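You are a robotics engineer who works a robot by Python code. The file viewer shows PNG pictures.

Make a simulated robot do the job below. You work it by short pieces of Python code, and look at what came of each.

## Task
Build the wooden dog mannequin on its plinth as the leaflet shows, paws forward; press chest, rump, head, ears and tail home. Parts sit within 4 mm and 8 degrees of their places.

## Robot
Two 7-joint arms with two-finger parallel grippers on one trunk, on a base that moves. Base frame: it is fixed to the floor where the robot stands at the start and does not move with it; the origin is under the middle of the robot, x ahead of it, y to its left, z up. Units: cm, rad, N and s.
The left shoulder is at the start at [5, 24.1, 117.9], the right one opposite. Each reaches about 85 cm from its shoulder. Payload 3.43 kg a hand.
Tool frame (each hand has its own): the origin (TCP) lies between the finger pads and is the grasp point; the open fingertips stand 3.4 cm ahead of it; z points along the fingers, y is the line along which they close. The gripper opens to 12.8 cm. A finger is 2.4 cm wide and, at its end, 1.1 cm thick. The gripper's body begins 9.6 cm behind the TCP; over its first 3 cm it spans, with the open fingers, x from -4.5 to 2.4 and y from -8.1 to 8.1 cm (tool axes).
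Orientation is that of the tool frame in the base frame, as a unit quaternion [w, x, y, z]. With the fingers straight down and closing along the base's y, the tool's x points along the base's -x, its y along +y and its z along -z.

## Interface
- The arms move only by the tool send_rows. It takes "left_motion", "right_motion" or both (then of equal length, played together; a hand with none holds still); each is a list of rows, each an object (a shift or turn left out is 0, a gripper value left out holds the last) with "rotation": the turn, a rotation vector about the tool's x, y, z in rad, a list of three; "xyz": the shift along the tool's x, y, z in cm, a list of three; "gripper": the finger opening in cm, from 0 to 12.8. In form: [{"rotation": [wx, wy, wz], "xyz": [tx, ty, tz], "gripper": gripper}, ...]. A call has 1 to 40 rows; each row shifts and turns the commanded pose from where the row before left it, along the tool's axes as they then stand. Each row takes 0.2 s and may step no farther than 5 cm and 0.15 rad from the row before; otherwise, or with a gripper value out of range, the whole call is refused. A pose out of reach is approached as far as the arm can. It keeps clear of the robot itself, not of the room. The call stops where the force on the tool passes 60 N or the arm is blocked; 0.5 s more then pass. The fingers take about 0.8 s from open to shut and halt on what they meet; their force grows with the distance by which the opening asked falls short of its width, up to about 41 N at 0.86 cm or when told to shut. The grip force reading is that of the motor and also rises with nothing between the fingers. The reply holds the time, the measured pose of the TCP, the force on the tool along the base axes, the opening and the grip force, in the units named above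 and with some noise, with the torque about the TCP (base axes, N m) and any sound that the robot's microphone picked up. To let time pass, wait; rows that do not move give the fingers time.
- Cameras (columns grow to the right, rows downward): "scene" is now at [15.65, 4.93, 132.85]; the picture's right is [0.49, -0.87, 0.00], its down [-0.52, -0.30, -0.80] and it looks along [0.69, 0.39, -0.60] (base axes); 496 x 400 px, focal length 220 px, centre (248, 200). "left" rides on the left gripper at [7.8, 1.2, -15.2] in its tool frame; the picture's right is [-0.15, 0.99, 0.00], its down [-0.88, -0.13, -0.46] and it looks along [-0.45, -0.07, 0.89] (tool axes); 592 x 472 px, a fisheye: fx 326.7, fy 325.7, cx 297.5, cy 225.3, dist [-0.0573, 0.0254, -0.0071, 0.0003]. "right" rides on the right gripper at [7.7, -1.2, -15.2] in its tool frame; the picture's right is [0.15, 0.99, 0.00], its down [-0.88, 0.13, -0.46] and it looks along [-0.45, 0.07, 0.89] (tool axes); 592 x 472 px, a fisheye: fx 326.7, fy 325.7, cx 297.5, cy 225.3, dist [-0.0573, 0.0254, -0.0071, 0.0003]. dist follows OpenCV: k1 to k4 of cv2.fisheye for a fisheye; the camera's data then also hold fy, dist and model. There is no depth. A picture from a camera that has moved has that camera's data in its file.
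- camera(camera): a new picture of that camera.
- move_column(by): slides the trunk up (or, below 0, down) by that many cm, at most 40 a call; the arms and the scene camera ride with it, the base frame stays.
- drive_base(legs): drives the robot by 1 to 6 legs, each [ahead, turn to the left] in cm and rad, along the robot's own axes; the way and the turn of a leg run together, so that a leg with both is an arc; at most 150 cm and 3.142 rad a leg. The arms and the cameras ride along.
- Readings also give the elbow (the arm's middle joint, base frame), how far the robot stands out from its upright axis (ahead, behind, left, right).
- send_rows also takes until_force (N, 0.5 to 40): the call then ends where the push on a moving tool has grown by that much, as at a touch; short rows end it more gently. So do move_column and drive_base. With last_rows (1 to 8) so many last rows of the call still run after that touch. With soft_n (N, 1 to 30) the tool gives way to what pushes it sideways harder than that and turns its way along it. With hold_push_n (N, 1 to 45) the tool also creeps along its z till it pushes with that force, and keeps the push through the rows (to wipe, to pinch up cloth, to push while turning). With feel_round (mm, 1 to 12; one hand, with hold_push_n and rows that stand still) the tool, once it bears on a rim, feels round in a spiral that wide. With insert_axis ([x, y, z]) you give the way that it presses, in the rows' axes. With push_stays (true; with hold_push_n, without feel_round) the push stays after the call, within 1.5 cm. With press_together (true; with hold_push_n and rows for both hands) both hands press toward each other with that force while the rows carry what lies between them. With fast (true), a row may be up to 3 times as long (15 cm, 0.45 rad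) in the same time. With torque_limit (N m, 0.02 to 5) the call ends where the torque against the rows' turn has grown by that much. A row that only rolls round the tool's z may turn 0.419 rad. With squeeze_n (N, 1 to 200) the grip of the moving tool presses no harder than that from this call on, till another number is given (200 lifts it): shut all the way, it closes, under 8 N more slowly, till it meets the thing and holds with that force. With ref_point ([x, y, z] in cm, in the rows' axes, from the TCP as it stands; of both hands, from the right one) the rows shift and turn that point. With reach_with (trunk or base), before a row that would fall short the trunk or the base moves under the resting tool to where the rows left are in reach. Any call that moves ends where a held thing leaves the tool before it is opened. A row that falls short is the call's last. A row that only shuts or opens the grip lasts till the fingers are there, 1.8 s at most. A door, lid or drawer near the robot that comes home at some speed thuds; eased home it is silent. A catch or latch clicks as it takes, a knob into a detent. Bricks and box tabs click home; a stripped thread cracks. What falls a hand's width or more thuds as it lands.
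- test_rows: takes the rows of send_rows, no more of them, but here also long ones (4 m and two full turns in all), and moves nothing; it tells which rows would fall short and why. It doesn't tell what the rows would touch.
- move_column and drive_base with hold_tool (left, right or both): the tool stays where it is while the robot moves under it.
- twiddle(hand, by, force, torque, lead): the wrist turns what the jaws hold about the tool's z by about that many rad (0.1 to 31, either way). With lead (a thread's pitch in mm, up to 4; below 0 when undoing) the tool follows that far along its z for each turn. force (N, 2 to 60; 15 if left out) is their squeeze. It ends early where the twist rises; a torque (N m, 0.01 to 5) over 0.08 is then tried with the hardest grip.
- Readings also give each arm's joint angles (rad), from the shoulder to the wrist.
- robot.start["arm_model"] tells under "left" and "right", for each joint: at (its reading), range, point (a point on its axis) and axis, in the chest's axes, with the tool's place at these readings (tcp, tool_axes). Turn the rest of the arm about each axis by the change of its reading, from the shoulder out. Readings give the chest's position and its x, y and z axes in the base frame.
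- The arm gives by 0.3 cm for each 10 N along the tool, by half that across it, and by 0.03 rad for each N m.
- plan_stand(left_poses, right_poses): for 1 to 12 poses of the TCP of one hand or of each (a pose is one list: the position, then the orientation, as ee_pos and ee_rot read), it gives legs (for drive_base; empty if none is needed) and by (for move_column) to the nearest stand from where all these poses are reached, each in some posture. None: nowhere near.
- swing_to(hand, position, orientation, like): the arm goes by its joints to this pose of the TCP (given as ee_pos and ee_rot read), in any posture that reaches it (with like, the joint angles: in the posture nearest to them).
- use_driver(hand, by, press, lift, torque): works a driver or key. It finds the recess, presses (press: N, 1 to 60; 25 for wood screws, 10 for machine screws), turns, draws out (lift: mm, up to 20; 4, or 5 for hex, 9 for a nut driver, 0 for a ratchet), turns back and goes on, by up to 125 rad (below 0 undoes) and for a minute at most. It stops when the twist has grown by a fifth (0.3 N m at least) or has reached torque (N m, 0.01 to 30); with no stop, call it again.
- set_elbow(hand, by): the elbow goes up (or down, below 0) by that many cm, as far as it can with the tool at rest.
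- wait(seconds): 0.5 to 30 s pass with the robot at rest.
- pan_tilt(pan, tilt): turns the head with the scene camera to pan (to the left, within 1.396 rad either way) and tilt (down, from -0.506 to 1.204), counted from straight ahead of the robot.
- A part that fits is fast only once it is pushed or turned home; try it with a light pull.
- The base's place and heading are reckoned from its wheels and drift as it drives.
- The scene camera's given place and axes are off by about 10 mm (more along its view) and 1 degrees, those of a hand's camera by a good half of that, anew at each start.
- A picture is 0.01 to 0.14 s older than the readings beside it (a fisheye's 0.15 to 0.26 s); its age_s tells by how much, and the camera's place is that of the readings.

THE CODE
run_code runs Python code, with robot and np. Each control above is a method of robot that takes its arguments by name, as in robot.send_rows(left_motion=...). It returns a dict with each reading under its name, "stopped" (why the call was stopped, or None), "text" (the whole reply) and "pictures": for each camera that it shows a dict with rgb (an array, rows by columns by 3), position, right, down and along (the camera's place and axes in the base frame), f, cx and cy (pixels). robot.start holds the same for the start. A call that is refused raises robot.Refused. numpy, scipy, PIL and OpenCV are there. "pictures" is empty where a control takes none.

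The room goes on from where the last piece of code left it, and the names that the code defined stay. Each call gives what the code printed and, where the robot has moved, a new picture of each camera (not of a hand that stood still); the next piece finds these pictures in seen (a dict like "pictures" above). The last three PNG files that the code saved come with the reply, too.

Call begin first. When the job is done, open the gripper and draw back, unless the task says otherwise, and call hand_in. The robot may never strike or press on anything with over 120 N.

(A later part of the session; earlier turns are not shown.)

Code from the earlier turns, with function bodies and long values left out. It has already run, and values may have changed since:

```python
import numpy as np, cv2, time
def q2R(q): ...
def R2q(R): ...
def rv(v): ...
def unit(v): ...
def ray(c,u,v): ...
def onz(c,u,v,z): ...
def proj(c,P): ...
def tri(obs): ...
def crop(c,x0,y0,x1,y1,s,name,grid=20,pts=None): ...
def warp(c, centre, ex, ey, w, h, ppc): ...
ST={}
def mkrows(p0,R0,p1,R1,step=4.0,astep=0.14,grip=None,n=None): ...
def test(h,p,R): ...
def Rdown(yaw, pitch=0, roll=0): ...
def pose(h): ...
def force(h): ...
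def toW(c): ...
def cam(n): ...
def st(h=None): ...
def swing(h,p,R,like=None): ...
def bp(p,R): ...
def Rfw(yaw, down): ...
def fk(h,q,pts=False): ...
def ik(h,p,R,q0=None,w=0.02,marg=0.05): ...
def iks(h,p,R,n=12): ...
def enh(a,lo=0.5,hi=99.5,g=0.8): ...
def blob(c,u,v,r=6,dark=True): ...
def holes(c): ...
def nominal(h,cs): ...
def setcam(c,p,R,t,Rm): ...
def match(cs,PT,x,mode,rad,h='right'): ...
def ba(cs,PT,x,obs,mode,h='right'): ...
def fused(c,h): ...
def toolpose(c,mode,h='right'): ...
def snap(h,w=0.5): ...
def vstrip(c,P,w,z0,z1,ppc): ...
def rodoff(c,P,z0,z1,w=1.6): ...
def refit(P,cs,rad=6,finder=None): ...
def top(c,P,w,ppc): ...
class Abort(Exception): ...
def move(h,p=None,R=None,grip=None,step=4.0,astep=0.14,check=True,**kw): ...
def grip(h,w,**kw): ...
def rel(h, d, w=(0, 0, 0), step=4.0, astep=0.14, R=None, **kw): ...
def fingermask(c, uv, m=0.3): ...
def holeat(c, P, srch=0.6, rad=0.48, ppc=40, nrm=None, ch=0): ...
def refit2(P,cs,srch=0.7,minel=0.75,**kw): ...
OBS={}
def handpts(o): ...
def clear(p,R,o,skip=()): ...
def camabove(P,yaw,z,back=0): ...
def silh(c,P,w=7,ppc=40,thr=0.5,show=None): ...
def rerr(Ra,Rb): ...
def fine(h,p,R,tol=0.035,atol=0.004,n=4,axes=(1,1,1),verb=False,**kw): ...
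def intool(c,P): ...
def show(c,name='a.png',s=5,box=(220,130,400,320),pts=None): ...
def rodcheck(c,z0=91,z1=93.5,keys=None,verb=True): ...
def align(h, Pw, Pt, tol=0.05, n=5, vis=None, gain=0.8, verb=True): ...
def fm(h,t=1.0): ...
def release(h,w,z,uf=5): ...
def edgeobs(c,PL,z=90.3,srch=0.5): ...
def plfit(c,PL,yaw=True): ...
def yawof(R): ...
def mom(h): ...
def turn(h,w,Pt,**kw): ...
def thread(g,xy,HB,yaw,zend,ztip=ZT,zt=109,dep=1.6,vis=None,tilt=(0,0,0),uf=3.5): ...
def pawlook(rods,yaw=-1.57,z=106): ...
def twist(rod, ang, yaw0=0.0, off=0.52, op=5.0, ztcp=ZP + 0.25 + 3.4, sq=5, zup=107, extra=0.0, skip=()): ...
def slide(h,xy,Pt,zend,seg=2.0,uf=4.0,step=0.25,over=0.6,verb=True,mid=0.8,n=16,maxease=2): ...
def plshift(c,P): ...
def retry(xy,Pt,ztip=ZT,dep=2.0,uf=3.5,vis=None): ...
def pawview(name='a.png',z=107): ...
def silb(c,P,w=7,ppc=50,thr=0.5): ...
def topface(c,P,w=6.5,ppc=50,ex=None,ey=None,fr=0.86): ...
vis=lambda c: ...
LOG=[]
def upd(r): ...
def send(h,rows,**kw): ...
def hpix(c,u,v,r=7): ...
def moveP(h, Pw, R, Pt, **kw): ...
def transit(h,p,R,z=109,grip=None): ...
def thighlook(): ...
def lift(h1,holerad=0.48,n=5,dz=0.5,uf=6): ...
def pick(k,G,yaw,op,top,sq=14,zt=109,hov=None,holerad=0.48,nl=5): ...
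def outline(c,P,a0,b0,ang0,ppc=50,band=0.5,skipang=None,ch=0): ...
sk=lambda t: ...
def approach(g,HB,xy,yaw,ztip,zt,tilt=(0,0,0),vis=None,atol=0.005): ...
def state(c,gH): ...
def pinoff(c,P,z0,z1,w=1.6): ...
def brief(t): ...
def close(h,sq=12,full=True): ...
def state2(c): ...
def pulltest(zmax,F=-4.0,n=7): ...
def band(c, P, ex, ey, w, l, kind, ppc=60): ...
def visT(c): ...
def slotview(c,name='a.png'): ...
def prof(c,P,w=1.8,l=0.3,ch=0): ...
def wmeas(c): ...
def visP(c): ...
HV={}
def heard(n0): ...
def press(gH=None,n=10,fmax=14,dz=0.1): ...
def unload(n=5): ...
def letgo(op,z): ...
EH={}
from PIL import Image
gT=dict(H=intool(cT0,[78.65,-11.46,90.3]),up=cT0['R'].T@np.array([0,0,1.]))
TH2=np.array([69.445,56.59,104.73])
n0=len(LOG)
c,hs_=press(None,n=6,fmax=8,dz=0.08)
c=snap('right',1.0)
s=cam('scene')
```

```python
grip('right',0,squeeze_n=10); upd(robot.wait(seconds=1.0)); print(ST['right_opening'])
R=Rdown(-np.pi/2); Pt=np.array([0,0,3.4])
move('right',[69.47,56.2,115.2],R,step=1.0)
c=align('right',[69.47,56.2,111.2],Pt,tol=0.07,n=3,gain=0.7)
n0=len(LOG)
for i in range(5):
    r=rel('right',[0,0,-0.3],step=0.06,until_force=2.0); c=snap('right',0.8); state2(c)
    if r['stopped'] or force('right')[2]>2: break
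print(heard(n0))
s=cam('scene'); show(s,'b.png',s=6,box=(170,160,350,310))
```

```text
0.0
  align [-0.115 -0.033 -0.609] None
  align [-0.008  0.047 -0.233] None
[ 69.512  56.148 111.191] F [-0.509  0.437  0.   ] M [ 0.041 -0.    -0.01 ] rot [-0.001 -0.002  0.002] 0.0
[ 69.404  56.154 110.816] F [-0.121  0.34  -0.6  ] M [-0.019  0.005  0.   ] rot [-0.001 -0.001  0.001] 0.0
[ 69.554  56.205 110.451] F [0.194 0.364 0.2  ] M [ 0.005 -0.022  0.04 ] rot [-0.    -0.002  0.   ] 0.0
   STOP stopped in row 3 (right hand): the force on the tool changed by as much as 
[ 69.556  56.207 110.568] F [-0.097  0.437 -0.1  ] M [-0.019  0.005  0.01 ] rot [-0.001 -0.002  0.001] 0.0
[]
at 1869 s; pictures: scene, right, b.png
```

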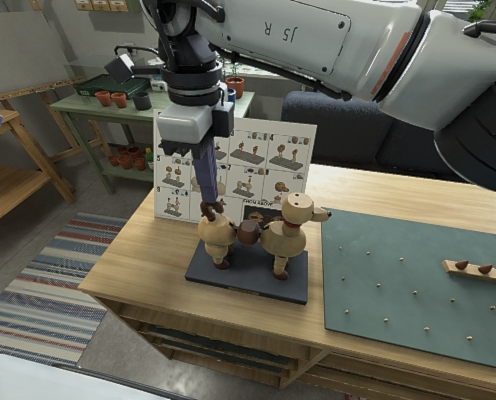

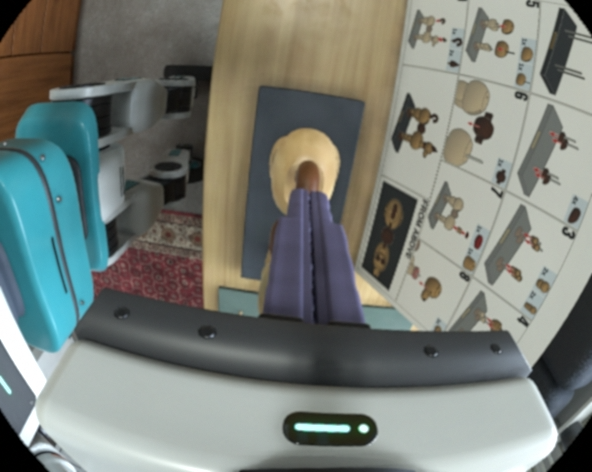

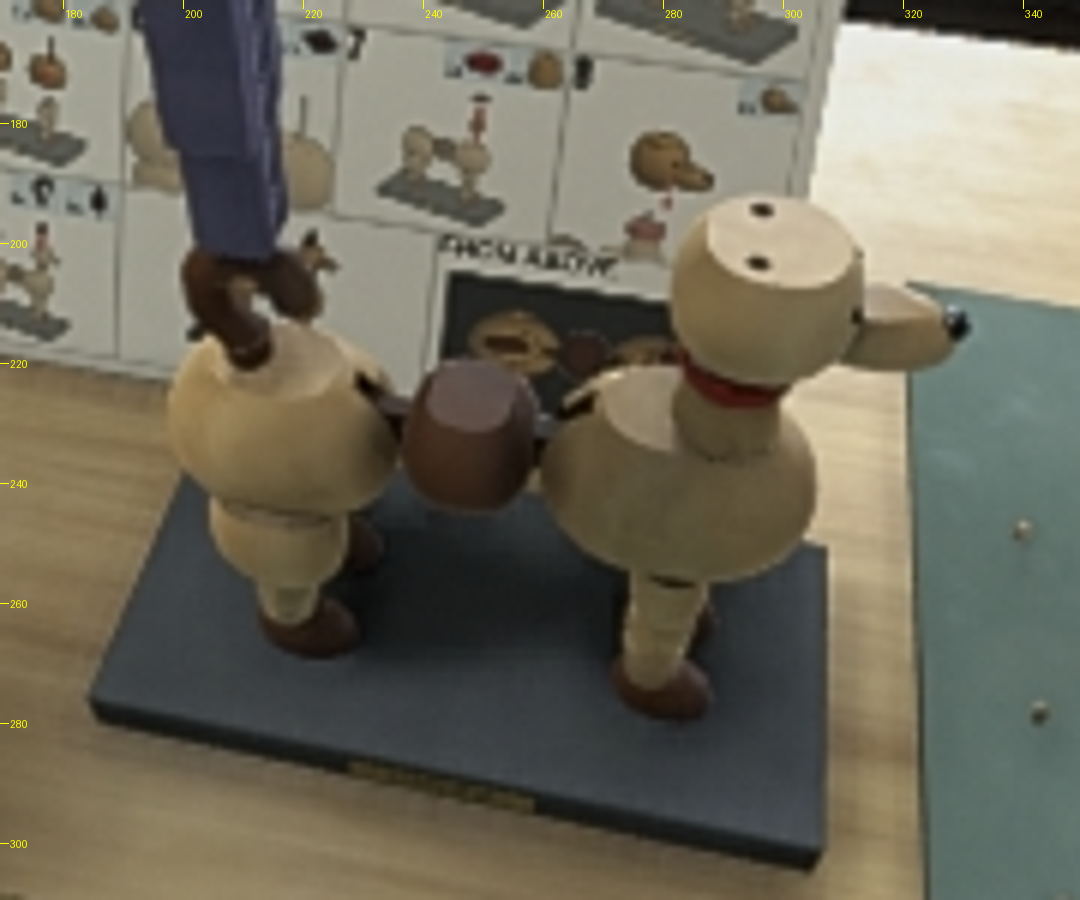

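```python
c,hs_=press(None,n=10,fmax=11,dz=0.09); print(hs_)
```

```text
[ 69.515  56.285 110.405] F [1.261 0.509 0.5  ] M [-0.015 -0.017  0.   ] rot [-0.001 -0.002  0.001] 0.0
[ 69.513  56.286 110.387] F [-0.388  0.509  2.9  ] M [0.024 0.015 0.02 ] rot [-0.002 -0.002  0.001] 0.0
[ 69.516  56.279 110.387] F [-0.534  0.34   4.5  ] M [ 0.022 -0.036  0.02 ] rot [-0.003 -0.001  0.001] 0.0
[ 69.514  56.278 110.39 ] F [-0.17  -0.267  4.8  ] M [ 0.01  -0.002 -0.01 ] rot [-0.003 -0.001  0.001] 0.0
[ 69.592  56.24  110.454] F [ 0.776 -0.194  6.8  ] M [ 0.063 -0.036 -0.01 ] rot [-0.003 -0.002  0.001] 0.0
[ 69.557  56.254 110.414] F [-0.146  0.243  8.7  ] M [-0.    -0.041  0.01 ] rot [-0.007  0.001  0.003] 0.0
[ 69.507  56.173 110.426] F [ 0.097  1.625 10.9  ] M [ 0.036 -0.019 -0.01 ] rot [-0.008  0.002  0.002] 0.0
[ 69.51   56.175 110.431] F [ 1.067  0.145 11.2  ] M [-0.039 -0.032 -0.02 ] rot [-0.007  0.002  0.002] 0.0
[]
at 1881 s; pictures: scene
```

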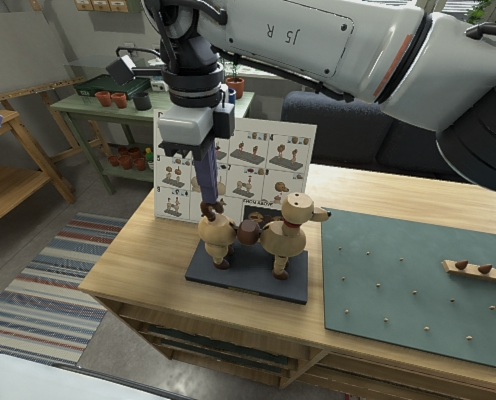

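```python
def dump(a,b):
    for i in range(a,b):
        L=LOG[i].split('\n'); print(i,' | '.join(x.replace('right_','') for x in L if x.startswith(('time_s','heard','right_force','right_moment','right_ee_pos','right_opening','right_gripper_force','stopped in row')))[:190])
dump(588,642); print(); dump(838,846); print(); dump(860,868)
```

```text
| moment: [0.04, 0.0, 0.01] | opening: 4.83 | gripper_force: 0.1
604 time_s: 1585.2 | ee_pos: [81.35, 5.18, 106.08] | force: [-0.3, 0.5, 0.3] | moment: [0.03, 0.02, -0.01] | opening: 4.83 | gripper_force: 0.0
605 time_s: 1586.5 | ee_pos: [77.67, -1.29, 105.83] | force: [-1.2, -0.1, 0.4] | moment: [0.0, 0.03, 0.0] | opening: 4.83 | gripper_force: 0.1
606 time_s: 1587.2 | ee_pos: [77.9, -1.32, 104.15] | force: [-0.3, -0.5, 0.0] | moment: [0.03, 0.01, -0.05] | opening: 4.83 | gripper_force: 0.1
607 time_s: 1587.7 | ee_pos: [77.9, -1.34, 104.12] | force: [-0.7, 0.5, 0.0] | moment: [0.01, 0.01, 0.04] | opening: 4.83 | gripper_force: 0.0
608 time_s: 1588.3 | ee_pos: [77.82, -1.53, 105.98] | force: [0.9, -0.6, 0.0] | moment: [0.07, 0.02, 0.03] | opening: 4.83 | gripper_force: 0.0
609 time_s: 1589.4 | ee_pos: [79.56, 3.67, 105.96] | force: [0.6, 0.3, -0.5] | moment: [-0.03, 0.01, -0.02] | opening: 4.83 | gripper_force: 0.0
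610 time_s: 1590.1 | ee_pos: [79.45, 3.57, 104.08] | force: [-0.6, 0.7, 0.5] | moment: [-0.02, 0.01, 0.01] | opening: 4.83 | gripper_force: 0.2
611 time_s: 1590.6 | ee_pos: [79.46, 3.58, 104.13] | force: [0.7, 0.0, -0.3] | moment: [-0.02, 0.01, 0.0] | opening: 4.83 | gripper_force: 0.0
612 time_s: 1591.4 | ee_pos: [79.32, 3.48, 106.82] | force: [-0.6, 0.3, 0.0] | moment: [0.0, -0.03, 0.04] | opening: 4.83 | gripper_force: 0.1
613 time_s: 1593.6 | ee_pos: [76.97, 7.56, 107.16] | force: [-0.3, -0.2, 0.2] | moment: [-0.03, -0.02, -0.02] | opening: 4.83 | gripper_force: 0.1
614 time_s: 1595.8 | ee_pos: [74.43, 11.38, 106.97] | force: [0.2, -0.9, 0.5] | moment: [0.03, 0.02, -0.01] | opening: 4.83 | gripper_force: 0.0
615 time_s: 1597.1 | ee_pos: [74.58, 11.42, 105.77] | force: [0.2, -0.1, 0.8] | moment: [0.02, -0.02, 0.0] | opening: 4.83 | gripper_force: 0.1
616 time_s: 1597.7 | ee_pos: [74.44, 11.6, 103.14] | force: [0.1, 0.2, -0.7] | moment: [-0.01, -0.05, 0.01] | opening: 4.83 | gripper_force: 0.1
617 time_s: 1598.2 | ee_pos: [74.44, 11.59, 103.16] | force: [0.6, 0.4, 0.2] | moment: [0.03, 0.0, 0.0] | opening: 4.83 | gripper_force: 0.1
618 time_s: 1599.0 | ee_pos: [74.29, 11.59, 107.17] | force: [1.1, 0.5, -0.5] | moment: [0.0, -0.02, -0.01] | opening: 4.83 | gripper_force: 0.0
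619 time_s: 1600.4 | ee_pos: [74.9, 6.25, 106.96] | force: [0.4, 0.6, -0.3] | moment: [-0.01, -0.04, -0.03] | opening: 4.83 | gripper_force: 0.1
620 time_s: 1601.8 | ee_pos: [74.54, 6.2, 105.91] | force: [-0.7, -0.1, 0.2] | moment: [0.0, -0.02, -0.01] | opening: 4.83 | gripper_force: 0.0
621 time_s: 1602.4 | ee_pos: [74.59, 6.36, 103.04] | force: [-0.6, 0.5, -0.2] | moment: [-0.01, 0.01, -0.02] | opening: 4.83 | gripper_force: 0.0
622 time_s: 1602.9 | ee_pos: [74.57, 6.38, 103.05] | force: [0.5, 0.7, -0.9] | moment: [0.01, 0.01, -0.01] | opening: 4.83 | gripper_force: 0.1
623 time_s: 1603.9 | ee_pos: [74.57, 6.37, 103.05] | force: [0.3, -0.6, -0.3] | moment: [-0.04, 0.0, -0.01] | opening: 4.83 | gripper_force: 0.0
624 time_s: 1605.1 | ee_pos: [73.87, 10.2, 107.97] | force: [-0.3, 0.6, -0.3] | moment: [-0.03, -0.04, 0.0] | opening: 4.83 | gripper_force: 0.2
625 time_s: 1606.3 | ee_pos: [73.77, 10.15, 116.01] | force: [0.2, -0.6, -0.7] | moment: [-0.06, 0.02, 0.04] | opening: 4.83 | gripper_force: 0.1
626 time_s: 1608.6 | ee_pos: [61.56, 42.17, 115.69] | force: [0.1, -0.1, -0.7] | moment: [0.05, 0.0, -0.03] | opening: 1.22 | gripper_force: 0.0
627 time_s: 1609.9 | ee_pos: [57.71, 56.72, 116.15] | force: [-0.7, 0.3, -0.1] | moment: [0.01, -0.04, -0.01] | opening: 1.22 | gripper_force: 0.0
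628 time_s: 1610.4 | ee_pos: [57.72, 56.7, 116.13] | force: [-0.1, -0.6, 0.1] | moment: [0.01, 0.01, -0.03] | opening: 1.22 | gripper_force: 0.1
629 time_s: 1610.9 | ee_pos: [57.72, 56.7, 116.11] | force: [1.1, -0.7, 0.2] | moment: [-0.01, -0.02, 0.0] | opening: 1.22 | gripper_force: 0.0
630 time_s: 1611.6 | ee_pos: [57.36, 56.59, 114.6] | force: [0.6, 0.2, 0.3] | moment: [0.0, 0.01, 0.0] | opening: 1.22 | gripper_force: 0.1
631 time_s: 1612.1 | ee_pos: [57.37, 56.6, 114.62] | force: [0.3, 0.2, 0.0] | moment: [-0.03, 0.02, 0.0] | opening: 1.22 | gripper_force: 0.1
632 time_s: 1612.6 | ee_pos: [57.27, 56.65, 114.39] | force: [-0.4, 0.4, 0.7] | moment: [0.01, 0.05, 0.03] | opening: 1.22 | gripper_force: 0.1
633 time_s: 1613.1 | ee_pos: [57.26, 56.64, 114.41] | force: [-1.1, 0.0, -0.2] | moment: [0.02, -0.01, 0.02] | opening: 1.22 | gripper_force: 0.0
634 time_s: 1618.0 | ee_pos: [57.35, 56.49, 112.59] | force: [0.6, -0.4, 2.8] | moment: [-0.01, 0.01, 0.01] | opening: 1.24 | gripper_force: 0.2 | heard: snap | stopped in row 21 (right hand): t
635 time_s: 1619.0 | ee_pos: [57.35, 56.49, 112.59] | force: [0.2, 0.4, 3.1] | moment: [-0.03, -0.01, -0.02] | opening: 1.24 | gripper_force: 0.6
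636 time_s: 1620.0 | ee_pos: [57.36, 56.51, 112.59] | force: [0.6, -1.1, 5.4] | moment: [-0.07, -0.02, 0.04] | opening: 1.25 | gripper_force: 0.4
637 time_s: 1620.8 | ee_pos: [57.35, 56.52, 112.59] | force: [0.0, -1.5, 4.6] | moment: [-0.06, -0.01, 0.01] | opening: 1.25 | gripper_force: 0.1
638 time_s: 1622.4 | ee_pos: [57.44, 56.56, 115.18] | force: [-1.0, 0.8, -0.3] | moment: [-0.01, -0.02, 0.0] | opening: 1.22 | gripper_force: 0.0
639 time_s: 1622.9 | ee_pos: [57.22, 56.56, 116.33] | force: [0.3, 0.5, 0.2] | moment: [0.06, 0.01, 0.0] | opening: 1.22 | gripper_force: 0.0
640 time_s: 1624.5 | ee_pos: [61.99, 40.22, 115.93] | force: [0.1, 0.5, 0.6] | moment: [0.0, -0.04, -0.01] | opening: 1.22 | gripper_force: 0.1
641 time_s: 1627.2 | ee_pos: [84.71, 10.0, 101.25] | force: [-0.4, 0.3, 0.3] | moment: [-0.03, 0.0, 0.02] | opening: 5.9 | gripper_force: 0.0

838 time_s: 1821.6 | ee_pos: [53.59, 71.71, 109.62] | force: [0.3, 0.1, 0.8] | moment: [-0.01, -0.02, 0.0] | opening: 1.56 | gripper_force: 39.7
839 time_s: 1822.4 | ee_pos: [53.59, 71.71, 109.63] | force: [0.9, -0.2, -0.9] | moment: [0.03, 0.01, -0.01] | opening: 1.56 | gripper_force: 38.9
840 time_s: 1823.6 | ee_pos: [53.66, 71.66, 109.31] | force: [0.4, 0.1, -0.1] | moment: [0.04, -0.01, -0.01] | opening: 1.56 | gripper_force: 39.3
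841 time_s: 1824.4 | ee_pos: [53.66, 71.67, 109.31] | force: [0.0, -0.7, -0.7] | moment: [0.01, -0.03, -0.02] | opening: 1.56 | gripper_force: 39.6
842 time_s: 1825.9 | ee_pos: [53.62, 71.78, 109.07] | force: [-0.1, 1.1, -0.3] | moment: [0.08, -0.09, 0.0] | opening: 1.56 | gripper_force: 39.6 | heard: snap | stopped in row 4 (right hand): t
843 time_s: 1826.7 | ee_pos: [53.62, 71.77, 109.07] | force: [1.0, 3.0, -0.5] | moment: [0.12, -0.06, 0.03] | opening: 1.56 | gripper_force: 38.7
844 time_s: 1827.2 | ee_pos: [53.62, 71.78, 109.07] | force: [2.0, 1.5, 2.6] | moment: [0.07, -0.1, -0.02] | opening: 1.56 | gripper_force: 39.0
845 time_s: 1828.0 | ee_pos: [53.62, 71.78, 109.07] | force: [2.2, 1.4, 2.6] | moment: [0.12, -0.07, -0.02] | opening: 1.56 | gripper_force: 39.1

860 time_s: 1840.3 | ee_pos: [53.62, 71.79, 109.06] | force: [1.8, -0.9, 6.2] | moment: [0.08, -0.05, 0.04] | opening: 1.56 | gripper_force: 39.4
861 time_s: 1841.0 | ee_pos: [53.62, 71.78, 109.06] | force: [1.0, 0.0, 4.3] | moment: [0.07, -0.07, 0.0] | opening: 1.56 | gripper_force: 39.4
862 time_s: 1842.5 | ee_pos: [53.62, 71.78, 109.06] | force: [1.3, 0.2, 4.6] | moment: [0.06, -0.09, 0.01] | opening: 1.56 | gripper_force: 39.9
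863 time_s: 1843.0 | ee_pos: [53.62, 71.78, 109.06] | force: [-1.5, -0.3, 2.2] | moment: [0.04, -0.04, -0.06] | opening: 1.56 | gripper_force: 39.3
864 time_s: 1844.5 | ee_pos: [53.62, 71.78, 109.06] | force: [-0.4, -0.5, 2.2] | moment: [0.07, -0.06, -0.01] | opening: 1.56 | gripper_force: 38.9
865 time_s: 1846.7 | ee_pos: [53.76, 71.71, 108.95] | force: [-0.8, 0.1, -0.2] | moment: [0.0, -0.03, -0.01] | opening: 1.88 | gripper_force: 0.0 | heard: pop
866 time_s: 1847.3 | ee_pos: [53.76, 71.71, 108.95] | force: [-0.1, -1.1, 0.2] | moment: [0.05, 0.0, -0.02] | opening: 1.88 | gripper_force: 0.0
867 time_s: 1848.1 | ee_pos: [53.76, 71.71, 108.96] | force: [0.4, -0.6, 0.2] | moment: [0.03, 0.02, 0.0] | opening: 4.5 | gripper_force: 0.2
at 1881 s; pictures: none, as the robot has not moved
```

```python
n0=len(LOG)
rel('right',[0,0,1.2],step=0.1); print(force('right'),heard(n0))
R=Rdown(-np.pi/2)
p,_=camabove([69.45,56.4],-np.pi/2,116.5); move('right',p,R,step=1.0,grip=4.0); TV={}; TV['top']=snap('right',1.0); print(TV['top']['position'])
a=enh(top(TV['top'],[69.45,56.4,109],9,100)).copy(); a[450]=255; a[:,450]=255
Image.fromarray(a).save('a.png')
```

```text
[-0.121  0.34   0.9  ] []
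[ 69.334  56.265 132.383]
at 1887 s; pictures: scene, right, a.png
```

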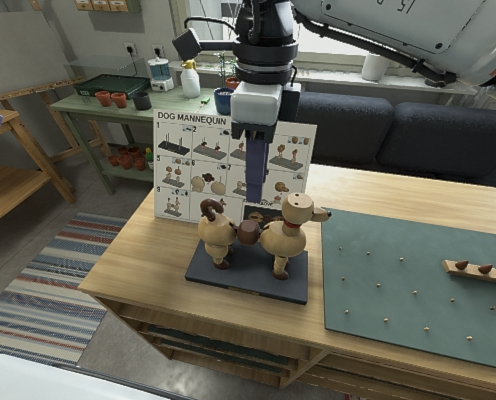

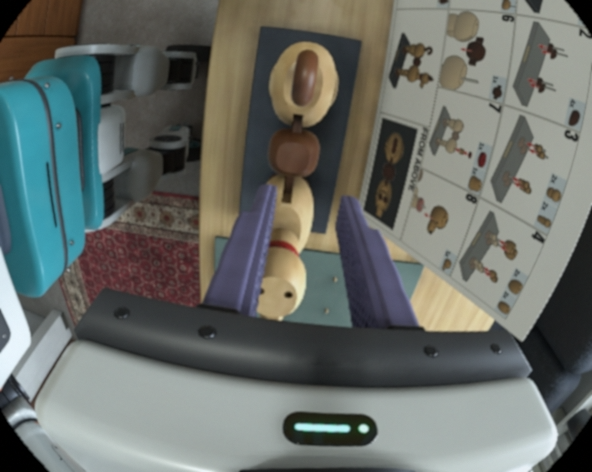

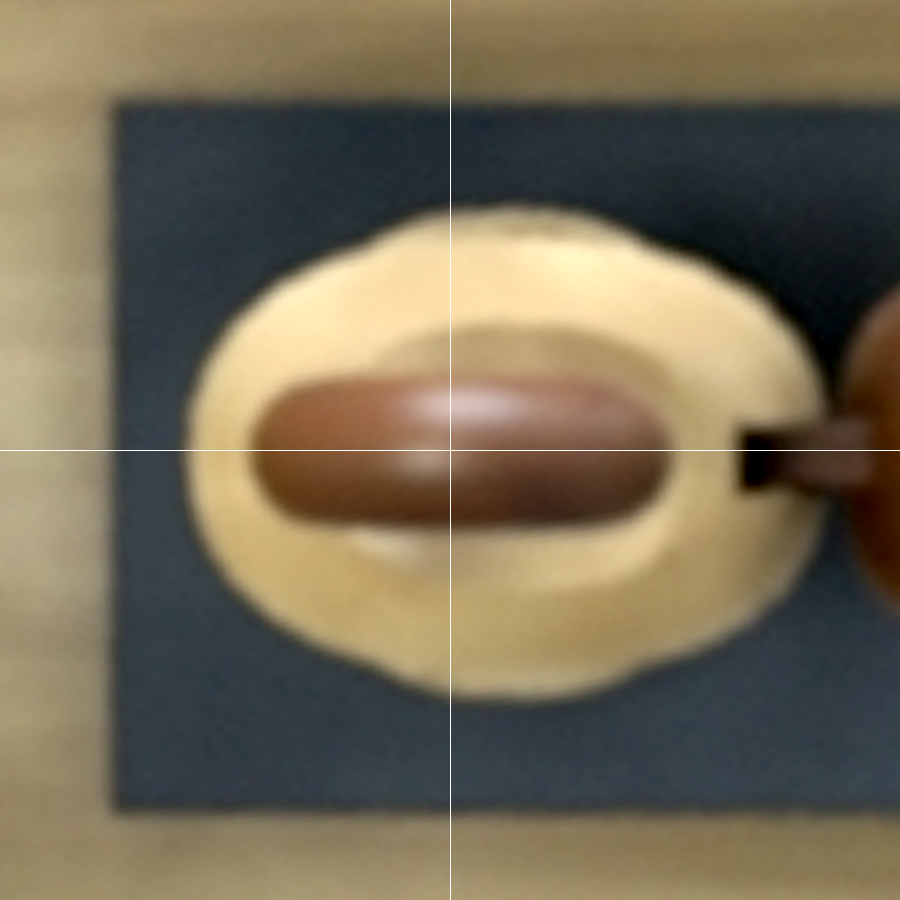

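```python
grip('right',2.3); R=Rdown(-np.pi/2); Pt=np.array([0,0,3.4])
move('right',[69.45,55.7,115],R,step=1.5)
c=align('right',[69.44,55.7,111.4],Pt,tol=0.07,n=3,gain=0.7)
n0=len(LOG)
r=rel('right',[0,0,-5.9],step=0.4,until_force=2.0)
c=align('right',[69.44,55.7,105.4],Pt,tol=0.07,n=3,gain=0.7)
for i in range(4):
    r=rel('right',[0,0,-0.3],step=0.06,until_force=2.0); c=snap('right',0.8); state2(c)
    if r['stopped'] or force('right')[2]>2: break
print(heard(n0)); show(c)
```

```text
align [-0.195  0.033 -0.118] None
  align [ 0.056 -0.071 -0.095] None
  align [-0.102 -0.082 -0.118] None
  align [-0.067 -0.043 -0.081] None
  align [ 0.015 -0.062 -0.313] None
  align [-0.055 -0.085 -0.187] None
  align [-0.021  0.049  0.067] None
[ 69.453  55.624 105.107] F [-0.17   0.146  0.4  ] M [-0.022  0.036  0.01 ] rot [0.    0.002 0.002] 2.36
[ 69.451  55.699 104.841] F [-0.121  0.34  -0.2  ] M [-0.032 -0.002 -0.02 ] rot [-0.     0.003  0.002] 2.36
   SOUND heard: snap
   STOP stopped in row 4 (right hand): the force on the tool changed by as much as 
[ 69.45   55.641 104.948] F [-0.097 -0.8   -1.   ] M [0.005 0.019 0.02 ] rot [0.001 0.002 0.002] 2.36
['heard: snap']
at 1907 s; pictures: scene, right, a.png
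```

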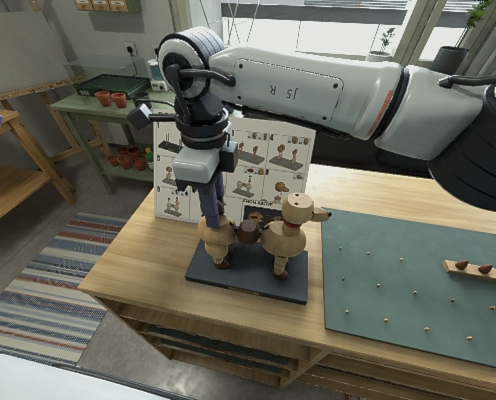

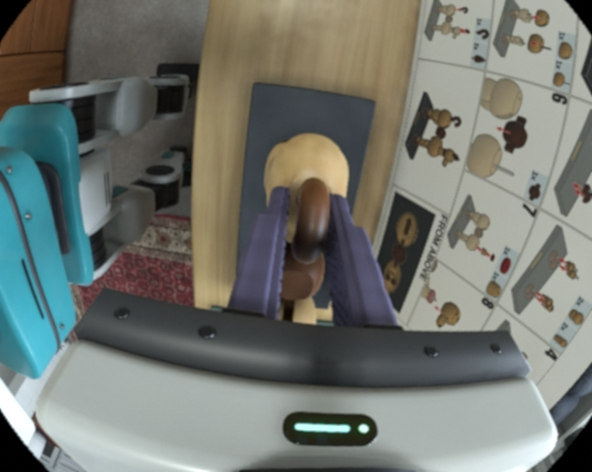

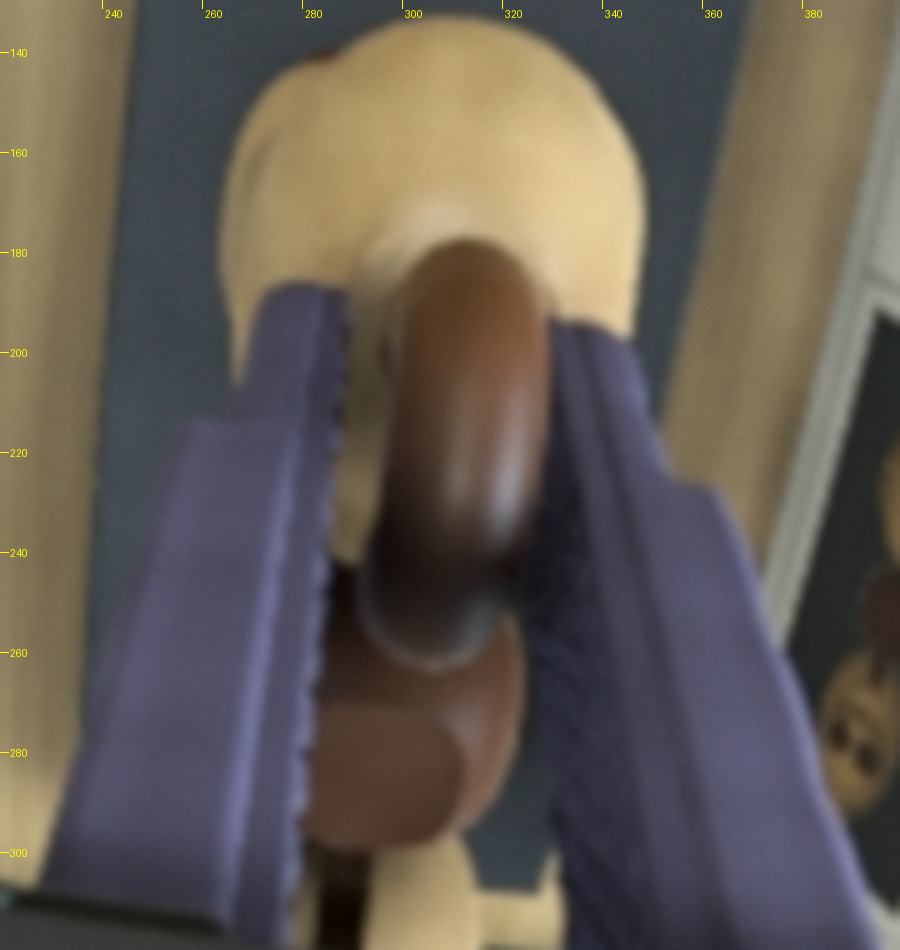

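```python
n0=len(LOG)
c,hs_=press(None,n=8,fmax=7,dz=0.1); print(hs_)
rel('right',[0,0,0.8],step=0.1); r=rel('right',[0,0,6.2],step=0.5,until_force=3); print(heard(n0),pose('right')[0])
assert not r['stopped']
grip('right',0,squeeze_n=10); upd(robot.wait(seconds=0.8))
c=align('right',[69.46,56.2,111.0],Pt,tol=0.1,n=3,gain=0.7)
for i in range(4):
    r=rel('right',[0,0,-0.3],step=0.06,until_force=2.0); c=snap('right',0.8); state2(c)
    if r['stopped'] or force('right')[2]>2: break
c,hs_=press(None,n=8,fmax=6,dz=0.09)
rel('right',[0,0,1.2],step=0.1); rel('right',[0,-2,2],step=1); print(force('right'),heard(n0))
```

```text
[ 69.355  55.697 104.838] F [-0.412  0.412 -0.1  ] M [ 0.017 -0.015 -0.01 ] rot [-0.     0.003  0.001] 2.36
[ 69.346  55.697 104.835] F [0.97 0.17 1.5 ] M [-0.029  0.007 -0.01 ] rot [-0.     0.003  0.001] 2.35
[ 69.339  55.697 104.785] F [0.194 0.364 5.5  ] M [0.027 0.024 0.01 ] rot [-0.004  0.003  0.001] 2.37
[ 69.341  55.691 104.785] F [-0.121  0.752  6.8  ] M [0.041 0.041 0.03 ] rot [-0.004  0.003  0.001] 2.37
[ 69.344  55.69  104.79 ] F [-0.243 -0.558  9.7  ] M [0.01 0.08 0.  ] rot [-0.002  0.002  0.002] 2.37
[]
[] [ 69.32   55.617 114.75 ]
  align [ 0.107  0.599 -0.473] None
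  align [-0.043  0.159 -0.147] None
  align [ 0.061  0.047 -0.134] None
[ 69.437  56.294 110.808] F [0.17  0.267 0.6  ] M [-0.015 -0.017 -0.03 ] rot [0.    0.001 0.001] 0.0
[ 69.412  56.226 110.501] F [-0.437 -0.097 -0.1  ] M [ 0.     0.041 -0.01 ] rot [0.001 0.    0.001] 0.0
   STOP stopped in row 2 (right hand): the force on the tool changed by as much as 
[ 69.409  56.114 110.663] F [ 0.388 -0.097  0.6  ] M [0. 0. 0.] rot [0.001 0.002 0.   ] 0.0
[ 69.437  56.117 110.52 ] F [-0.606  0.461 -0.6  ] M [0.   0.   0.02] rot [0.001 0.001 0.001] 0.0
[ 69.438  56.132 110.481] F [ 0.291 -0.073  1.   ] M [ 0.022 -0.036  0.01 ] rot [0.    0.001 0.001] 0.0
[ 69.467  56.158 110.524] F [0.728 0.437 2.3  ] M [0.022 0.005 0.02 ] rot [0.    0.003 0.001] 0.0
[ 69.483  56.148 110.529] F [-0.364  0.194  4.7  ] M [ 0.01  -0.002  0.02 ] rot [-0.     0.003  0.002] 0.0
[ 69.487  56.148 110.529] F [-0.291  0.073  4.1  ] M [ 0.061 -0.005 -0.02 ] rot [-0.001  0.003  0.002] 0.0
[ 69.467  56.156 110.512] F [-0.364 -0.218  6.8  ] M [-0.022 -0.005  0.   ] rot [-0.002  0.004  0.002] 0.0
[-0.17  -0.679  0.4  ] []
at 1941 s; pictures: scene, right
```

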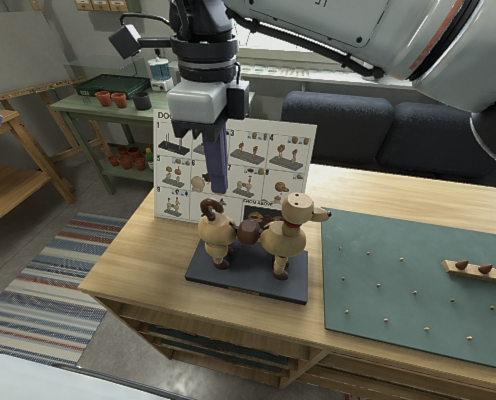

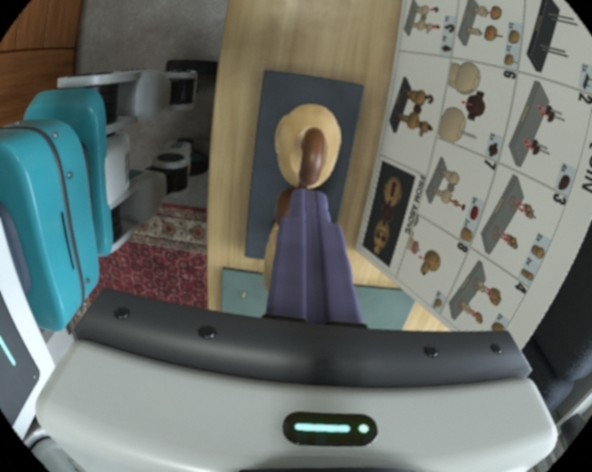

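```python
OBS['taildog']=[(69.45,57.6,0.9,110.6),(69.45,56.3,0.9,110.6),(69.45,55.0,0.9,110.6)]; OBS.pop('tail',None)
R=Rdown(-np.pi/2)
move('right',[69.45,52,122],R,step=2); move('right',[72,15,122],R,grip=3.4)
r=robot.move_column(by=-5,hold_tool='right'); upd(r); print(ST['chest position'],ST['right_elbow'])
move('right',[75,3,106],R)
p0,R0=pose('right')
for yaw in (0,-0.3,-np.pi):
    for v_ in (-1.49,-6.48):
        rows=mkrows(p0,R0,np.array([78.7,v_,102]),Rdown((yaw-np.pi/2)/2),4,0.14)+mkrows(np.array([78.7,v_,102]),Rdown((yaw-np.pi/2)/2),np.array([78.7,v_,102]),Rdown(yaw),4,0.14)+mkrows(np.array([78.7,v_,102]),Rdown(yaw),np.array([78.7,v_,93.9]),Rdown(yaw),4,0.14)
        print(yaw,v_,robot.test_rows(right_motion=rows)['text'][:200])
a=np.hstack([warp(HV['s1'],[78.7,v_,91.8],[0,-1,0],[0,0,-1],4,5,120) for v_ in (-1.49,-6.48)]); a=enh(a).copy()
for y in range(60,600,120): a[y]=255
Image.fromarray(a).save('a.png')
```

```text
[16.93, 48.25, 118.03] [49.67, 10.61, 132.77]
0 -1.49 every row is in reach
0 -6.48 every row is in reach
-0.3 -1.49 every row is in reach
-0.3 -6.48 every row is in reach
-3.141592653589793 -1.49 every row is in reach
-3.141592653589793 -6.48 every row is in reach
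at 1949 s; pictures: scene, right, left, a.png
```

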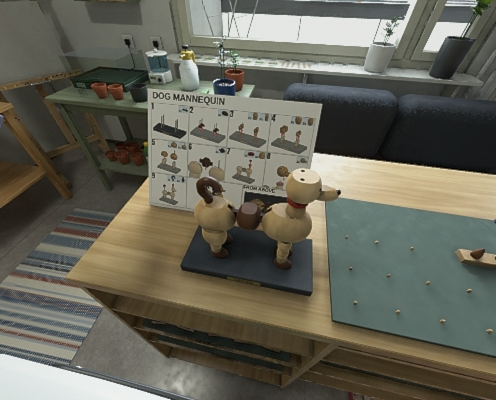

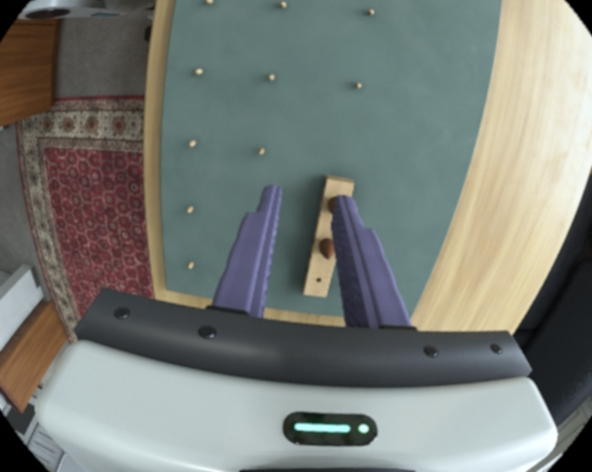

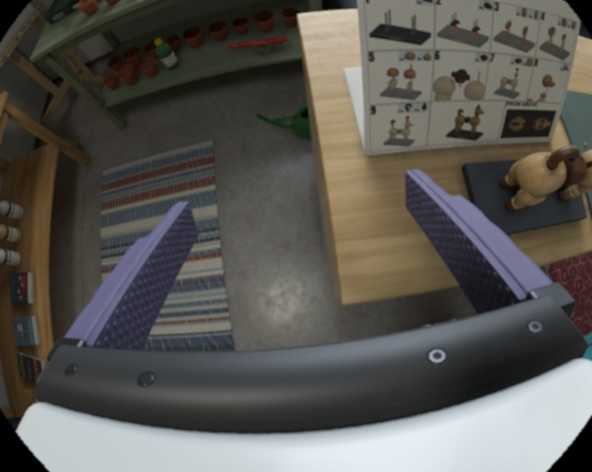

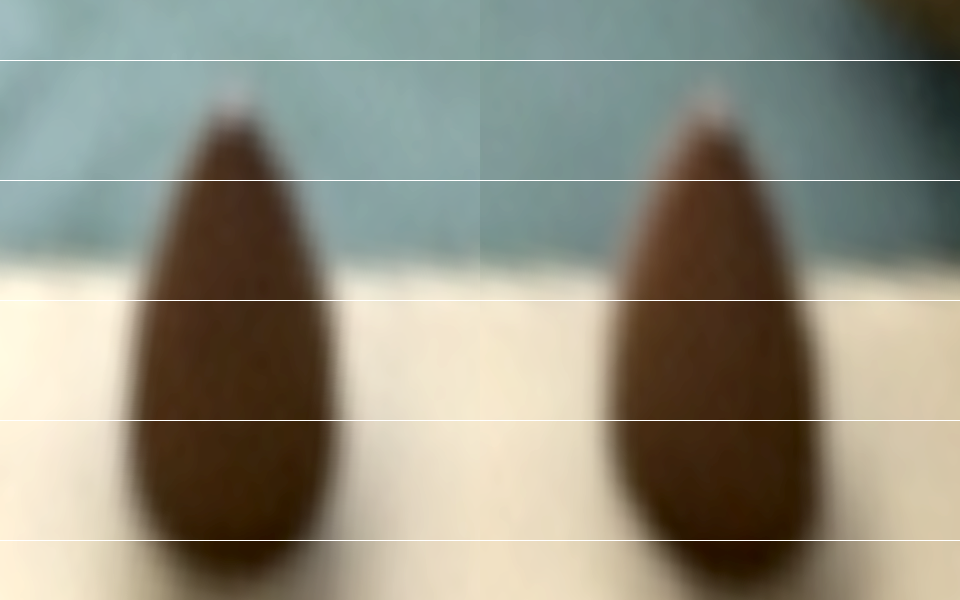

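```python
def earset(uv):
    global R,Pt
    R=Rdown(0); Pt=np.array([0,0,3.4])
    move('right',[uv[0],uv[1],102],R,grip=3.2,step=2.5)
    for i in range(3):
        c=snap('right'); w=rerr(c['R'],R)
        if np.abs(w).max()<0.005: break
        rel('right',[0,0,0],0.8*w)
    align('right',[uv[0],uv[1],95],Pt,tol=0.12,n=2,gain=0.9)
    r=rel('right',[0,0,-4],step=0.6,until_force=4)
    c=align('right',[uv[0],uv[1],90.9],Pt,tol=0.05,n=4,gain=0.7)
    for i in range(4):
        r=rel('right',[0,0,-0.3],step=0.06,until_force=2.0); c=snap('right',0.8); state2(c)
        if r['stopped'] or force('right')[2]>2: break
    return c
c=earset((78.68,-1.48)); show(c,pts=[[78.68,-1.48,90.3],[78.68,-1.48,93.55]])
```

```text
align [-0.077 -0.16  -3.697] None
  align [ 0.095 -0.102 -0.369] None
  align [-0.06  -0.01  -0.057] None
  align [ 0.03   0.055 -0.192] None
  align [-0.077  0.106 -0.066] None
  align [-0.063 -0.027 -0.069] None
  align [ 0.071 -0.023 -0.06 ] None
  align [ 0.055 -0.045 -0.063] None
[78.699 -1.401 90.745] F [ 0.146 -0.243 -0.8  ] M [-0.01   0.002  0.03 ] rot [ 0.002 -0.002 -0.001] 3.21
[78.56  -1.499 90.47 ] F [-0.121 -0.073 -0.1  ] M [-0.019  0.005 -0.01 ] rot [-0.    -0.001 -0.   ] 3.25
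   STOP stopped in row 3 (right hand): the force on the tool changed by as much as 
[78.637 -1.473 90.363] F [-0.073  0.121 -0.1  ] M [ 0.034 -0.029 -0.01 ] rot [ 0.    -0.002 -0.001] 3.21
at 1968 s; pictures: scene, right, a.png
```

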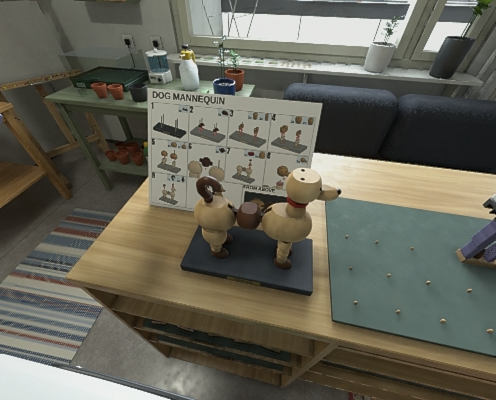

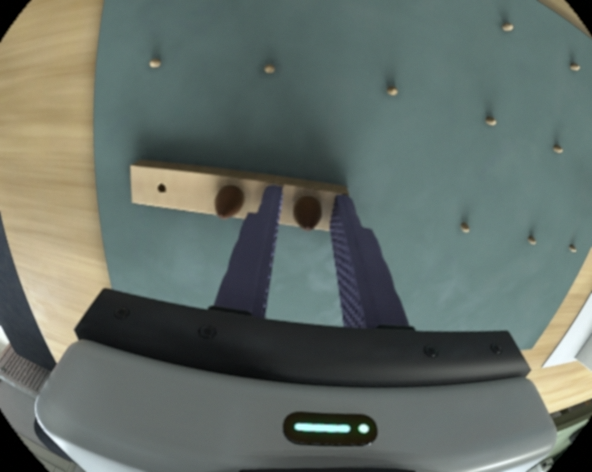

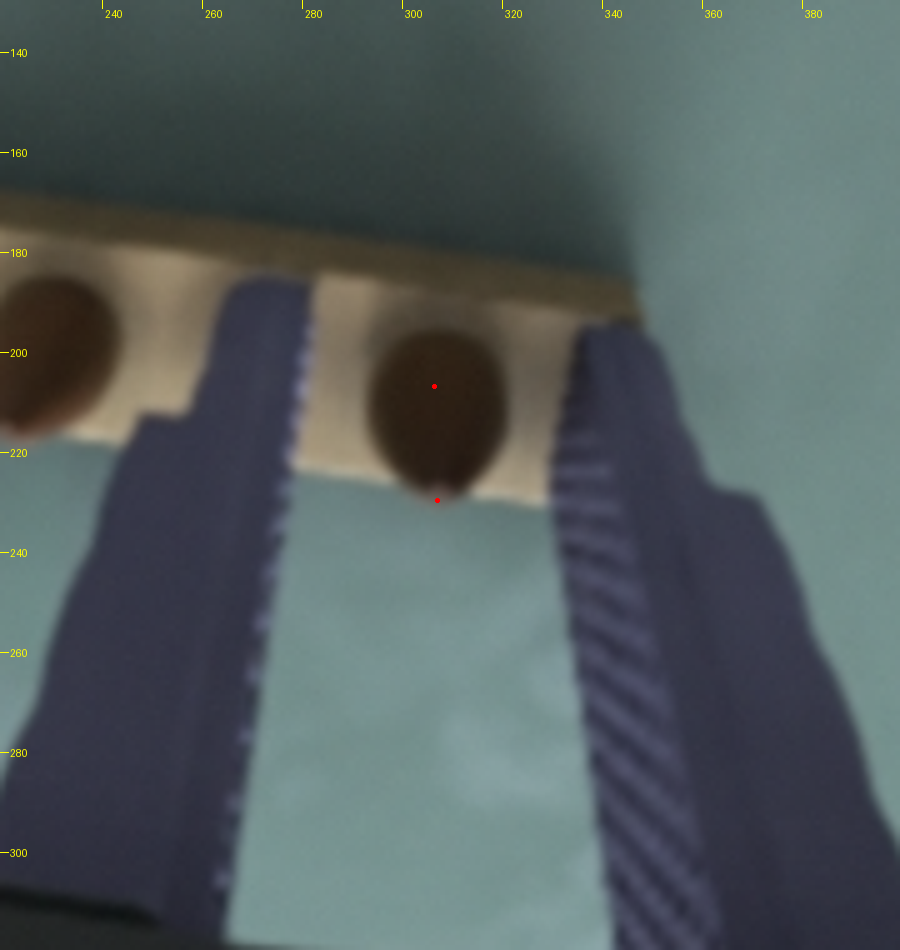

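```python
def earlift(uv):
    rel('right',[0,0,0.1],step=0.05); c=snap('right',0.8); state2(c)
    close('right',sq=8,full=True); c0=snap('right',0.8); state2(c0)
    for i in range(5):
        r=rel('right',[0,0,0.35],step=0.1,until_force=6); c=snap('right',0.6); state2(c)
        if r['stopped']: break
    return c0,c
cE0,c=earlift((78.68,-1.48)); show(c,pts=[c['P']+c['R']@intool(cE0,[78.68,-1.48,z_]) for z_ in (90.3,93.55)])
```

```text
[78.634 -1.488 90.617] F [ 0.873  0.606 -0.7  ] M [ 0.    0.   -0.01] rot [ 0.001 -0.001  0.001] 3.21
closed 1.71 37.5 F [0.776 0.218 0.2  ]
[78.614 -1.474 90.587] F [-0.776  0.194  0.2  ] M [ 0.012  0.007 -0.01 ] rot [ 0.001 -0.001  0.001] 1.71
[78.636 -1.417 90.898] F [-0.655 -0.146  0.1  ] M [ 0.012  0.007 -0.04 ] rot [-0.    -0.002 -0.   ] 1.71
[78.635 -1.48  91.216] F [ 0.412 -0.     0.1  ] M [ 0.017 -0.056 -0.01 ] rot [ 0.    -0.002 -0.   ] 1.71
[78.746 -1.474 91.596] F [ 0.437 -0.315  0.1  ] M [ 0.024  0.015 -0.03 ] rot [ 0.001 -0.002 -0.001] 1.71
[78.74  -1.571 92.006] F [-0.534  0.34  -0.4  ] M [0.015 0.017 0.   ] rot [ 0.001 -0.002 -0.001] 1.71
[78.602 -1.467 92.259] F [-0.    -0.412  0.   ] M [ 0.007 -0.012  0.   ] rot [ 0.001 -0.001  0.001] 1.71
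at 1983 s; pictures: scene, right, a.png
```

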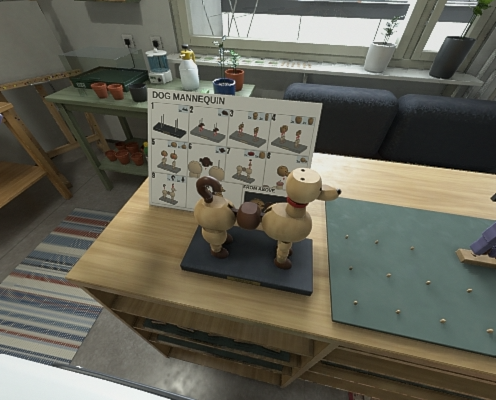

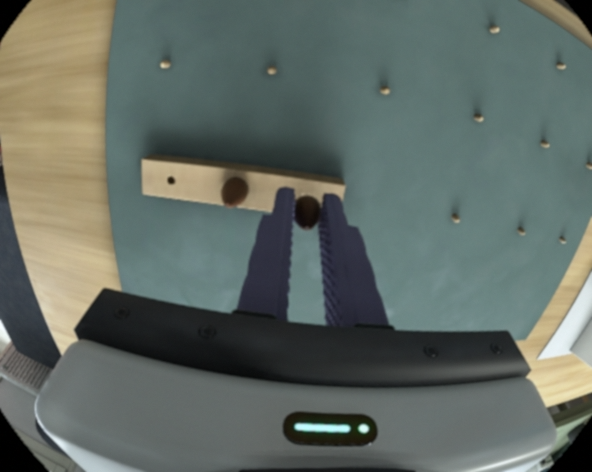

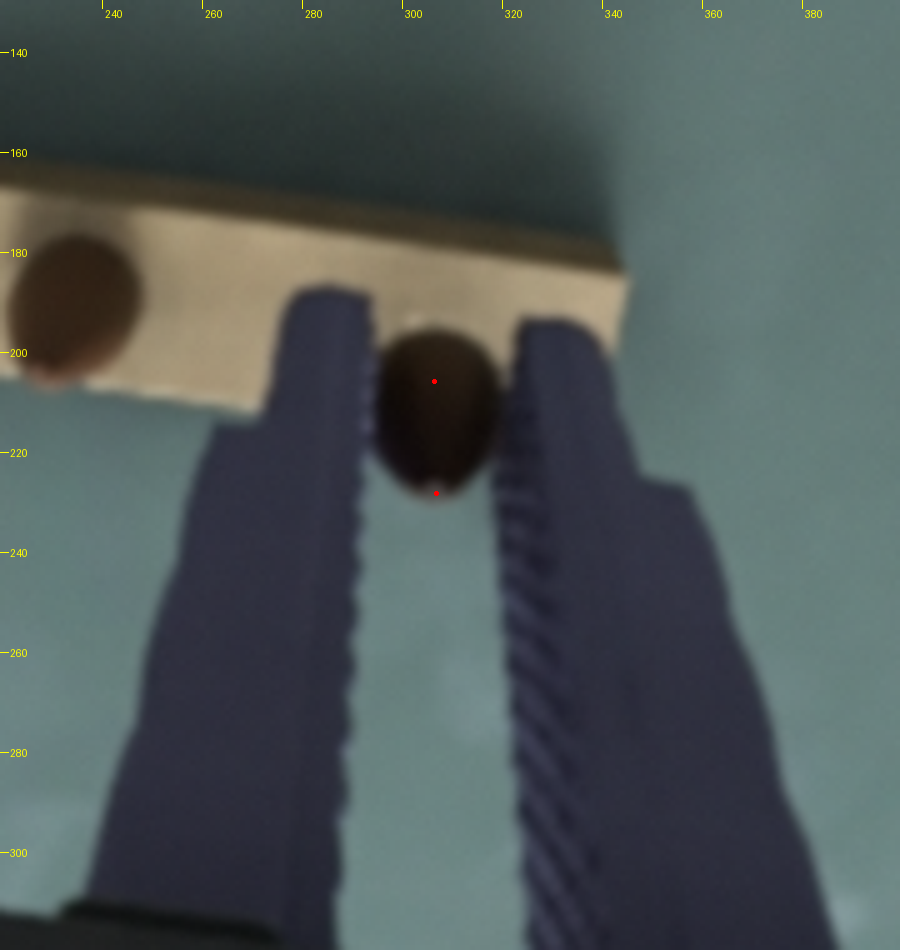

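```python
def earcal(c0,uv):
    rel('right',[0,0,1.0],step=0.5); hs=[]
    for d in ([2,0,0],[1.5,0,0]):
        rel('right',d,step=0.7); c=snap('right',1.0); h_,k=holeat(c,[uv[0],uv[1],90.3],srch=0.4); hs.append(h_); print(h_,k,ST['right_opening'])
    h_=np.mean(hs,0); g=dict(H=intool(c0,h_),up=c0['R'].T@np.array([0,0,1.])); print(g); return g,c
gE,c=earcal(cE0,(78.68,-1.48))
box=(280,180,335,240)
ims=[enh(c_['rgb'][box[1]:box[3],box[0]:box[2]]) for c_ in (cE0,c)]
Image.fromarray(np.hstack(ims)).resize((1100,600),Image.BICUBIC).save('a.png')
```

```text
[78.807 -1.46  90.3  ] 0.8722577277900596 1.71
[78.748 -1.385 90.3  ] 0.9289905594436756 1.71
{'H': array([-0.164,  0.052,  3.687]), 'up': array([ 0.001, -0.001, -1.   ])}
at 1987 s; pictures: scene, right, a.png
```

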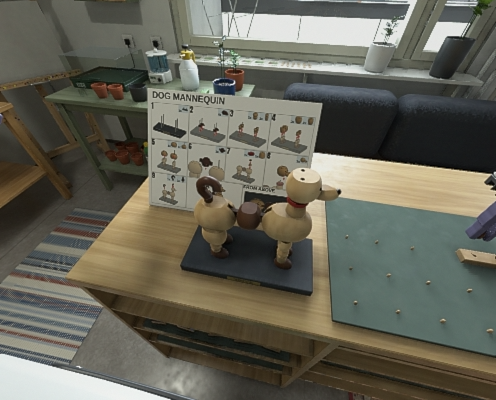

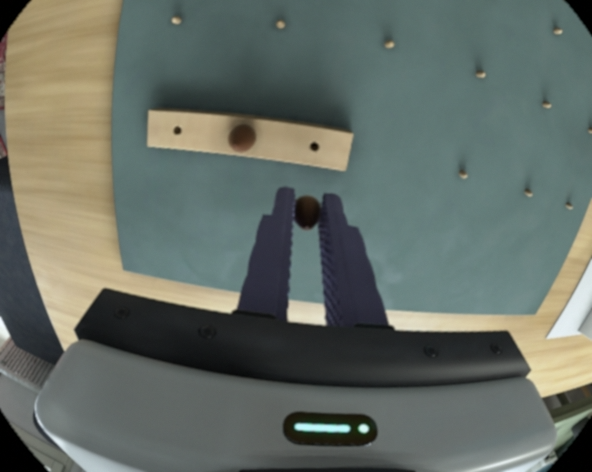

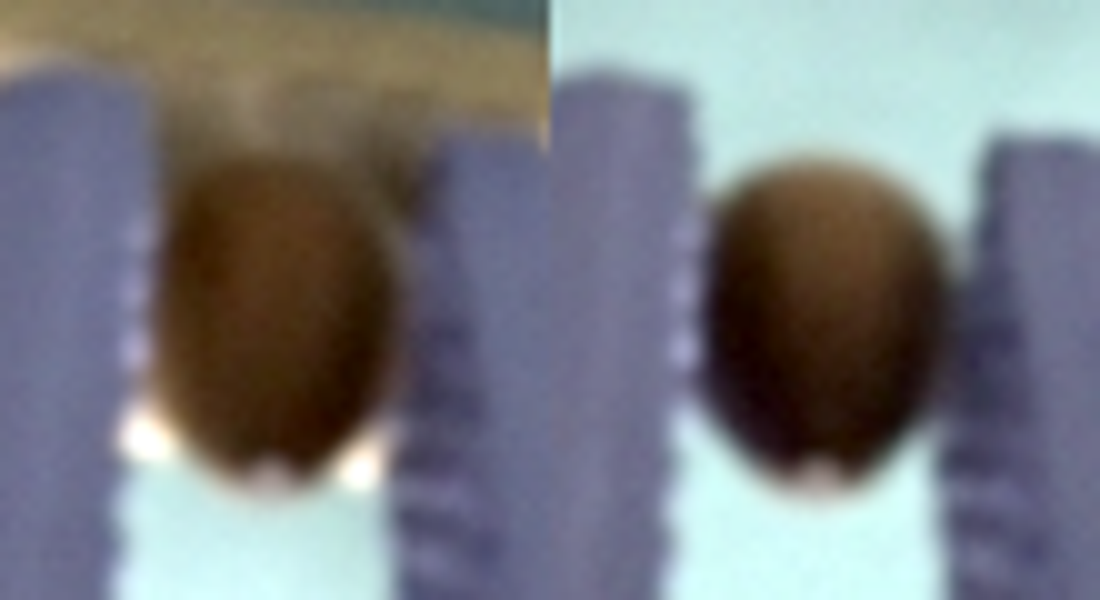

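```python
gE['H']=np.array([-0.14,0.02,3.69])
def earcarry():
    R=Rdown(0); p=pose('right')[0]
    move('right',[p[0],p[1],99.5],R,step=1.0); move('right',[73,24,99.5],R,step=2); move('right',[73,26,121.5],R,step=1.5); move('right',[73,41.2,121.5],R,step=1.5)
def earhole(E,offs=(2.6,1.8,1.2)):
    R=Rdown(0); hs=[]
    for d in offs:
        move('right',[E[0]+d,E[1],119.6],R,step=0.8); c=snap('right',1.0); h_,k=holeat(c,E,srch=0.4); hs.append(h_); print(h_,k,ST['right_opening'])
    return np.mean(hs,0),c
earcarry(); E1,c=earhole(EH['far']); print(E1,EH['far']); show(c,pts=[E1])
```

```text
[ 70.478  41.187 113.541] 0.9072205896466743 1.71
[ 70.488  41.255 113.541] 0.8612488534824483 1.71
[ 70.511  41.189 113.541] 0.8181636074338003 1.71
[ 70.492  41.211 113.541] [ 70.453  41.197 113.541]
at 2003 s; pictures: scene, right, a.png
```

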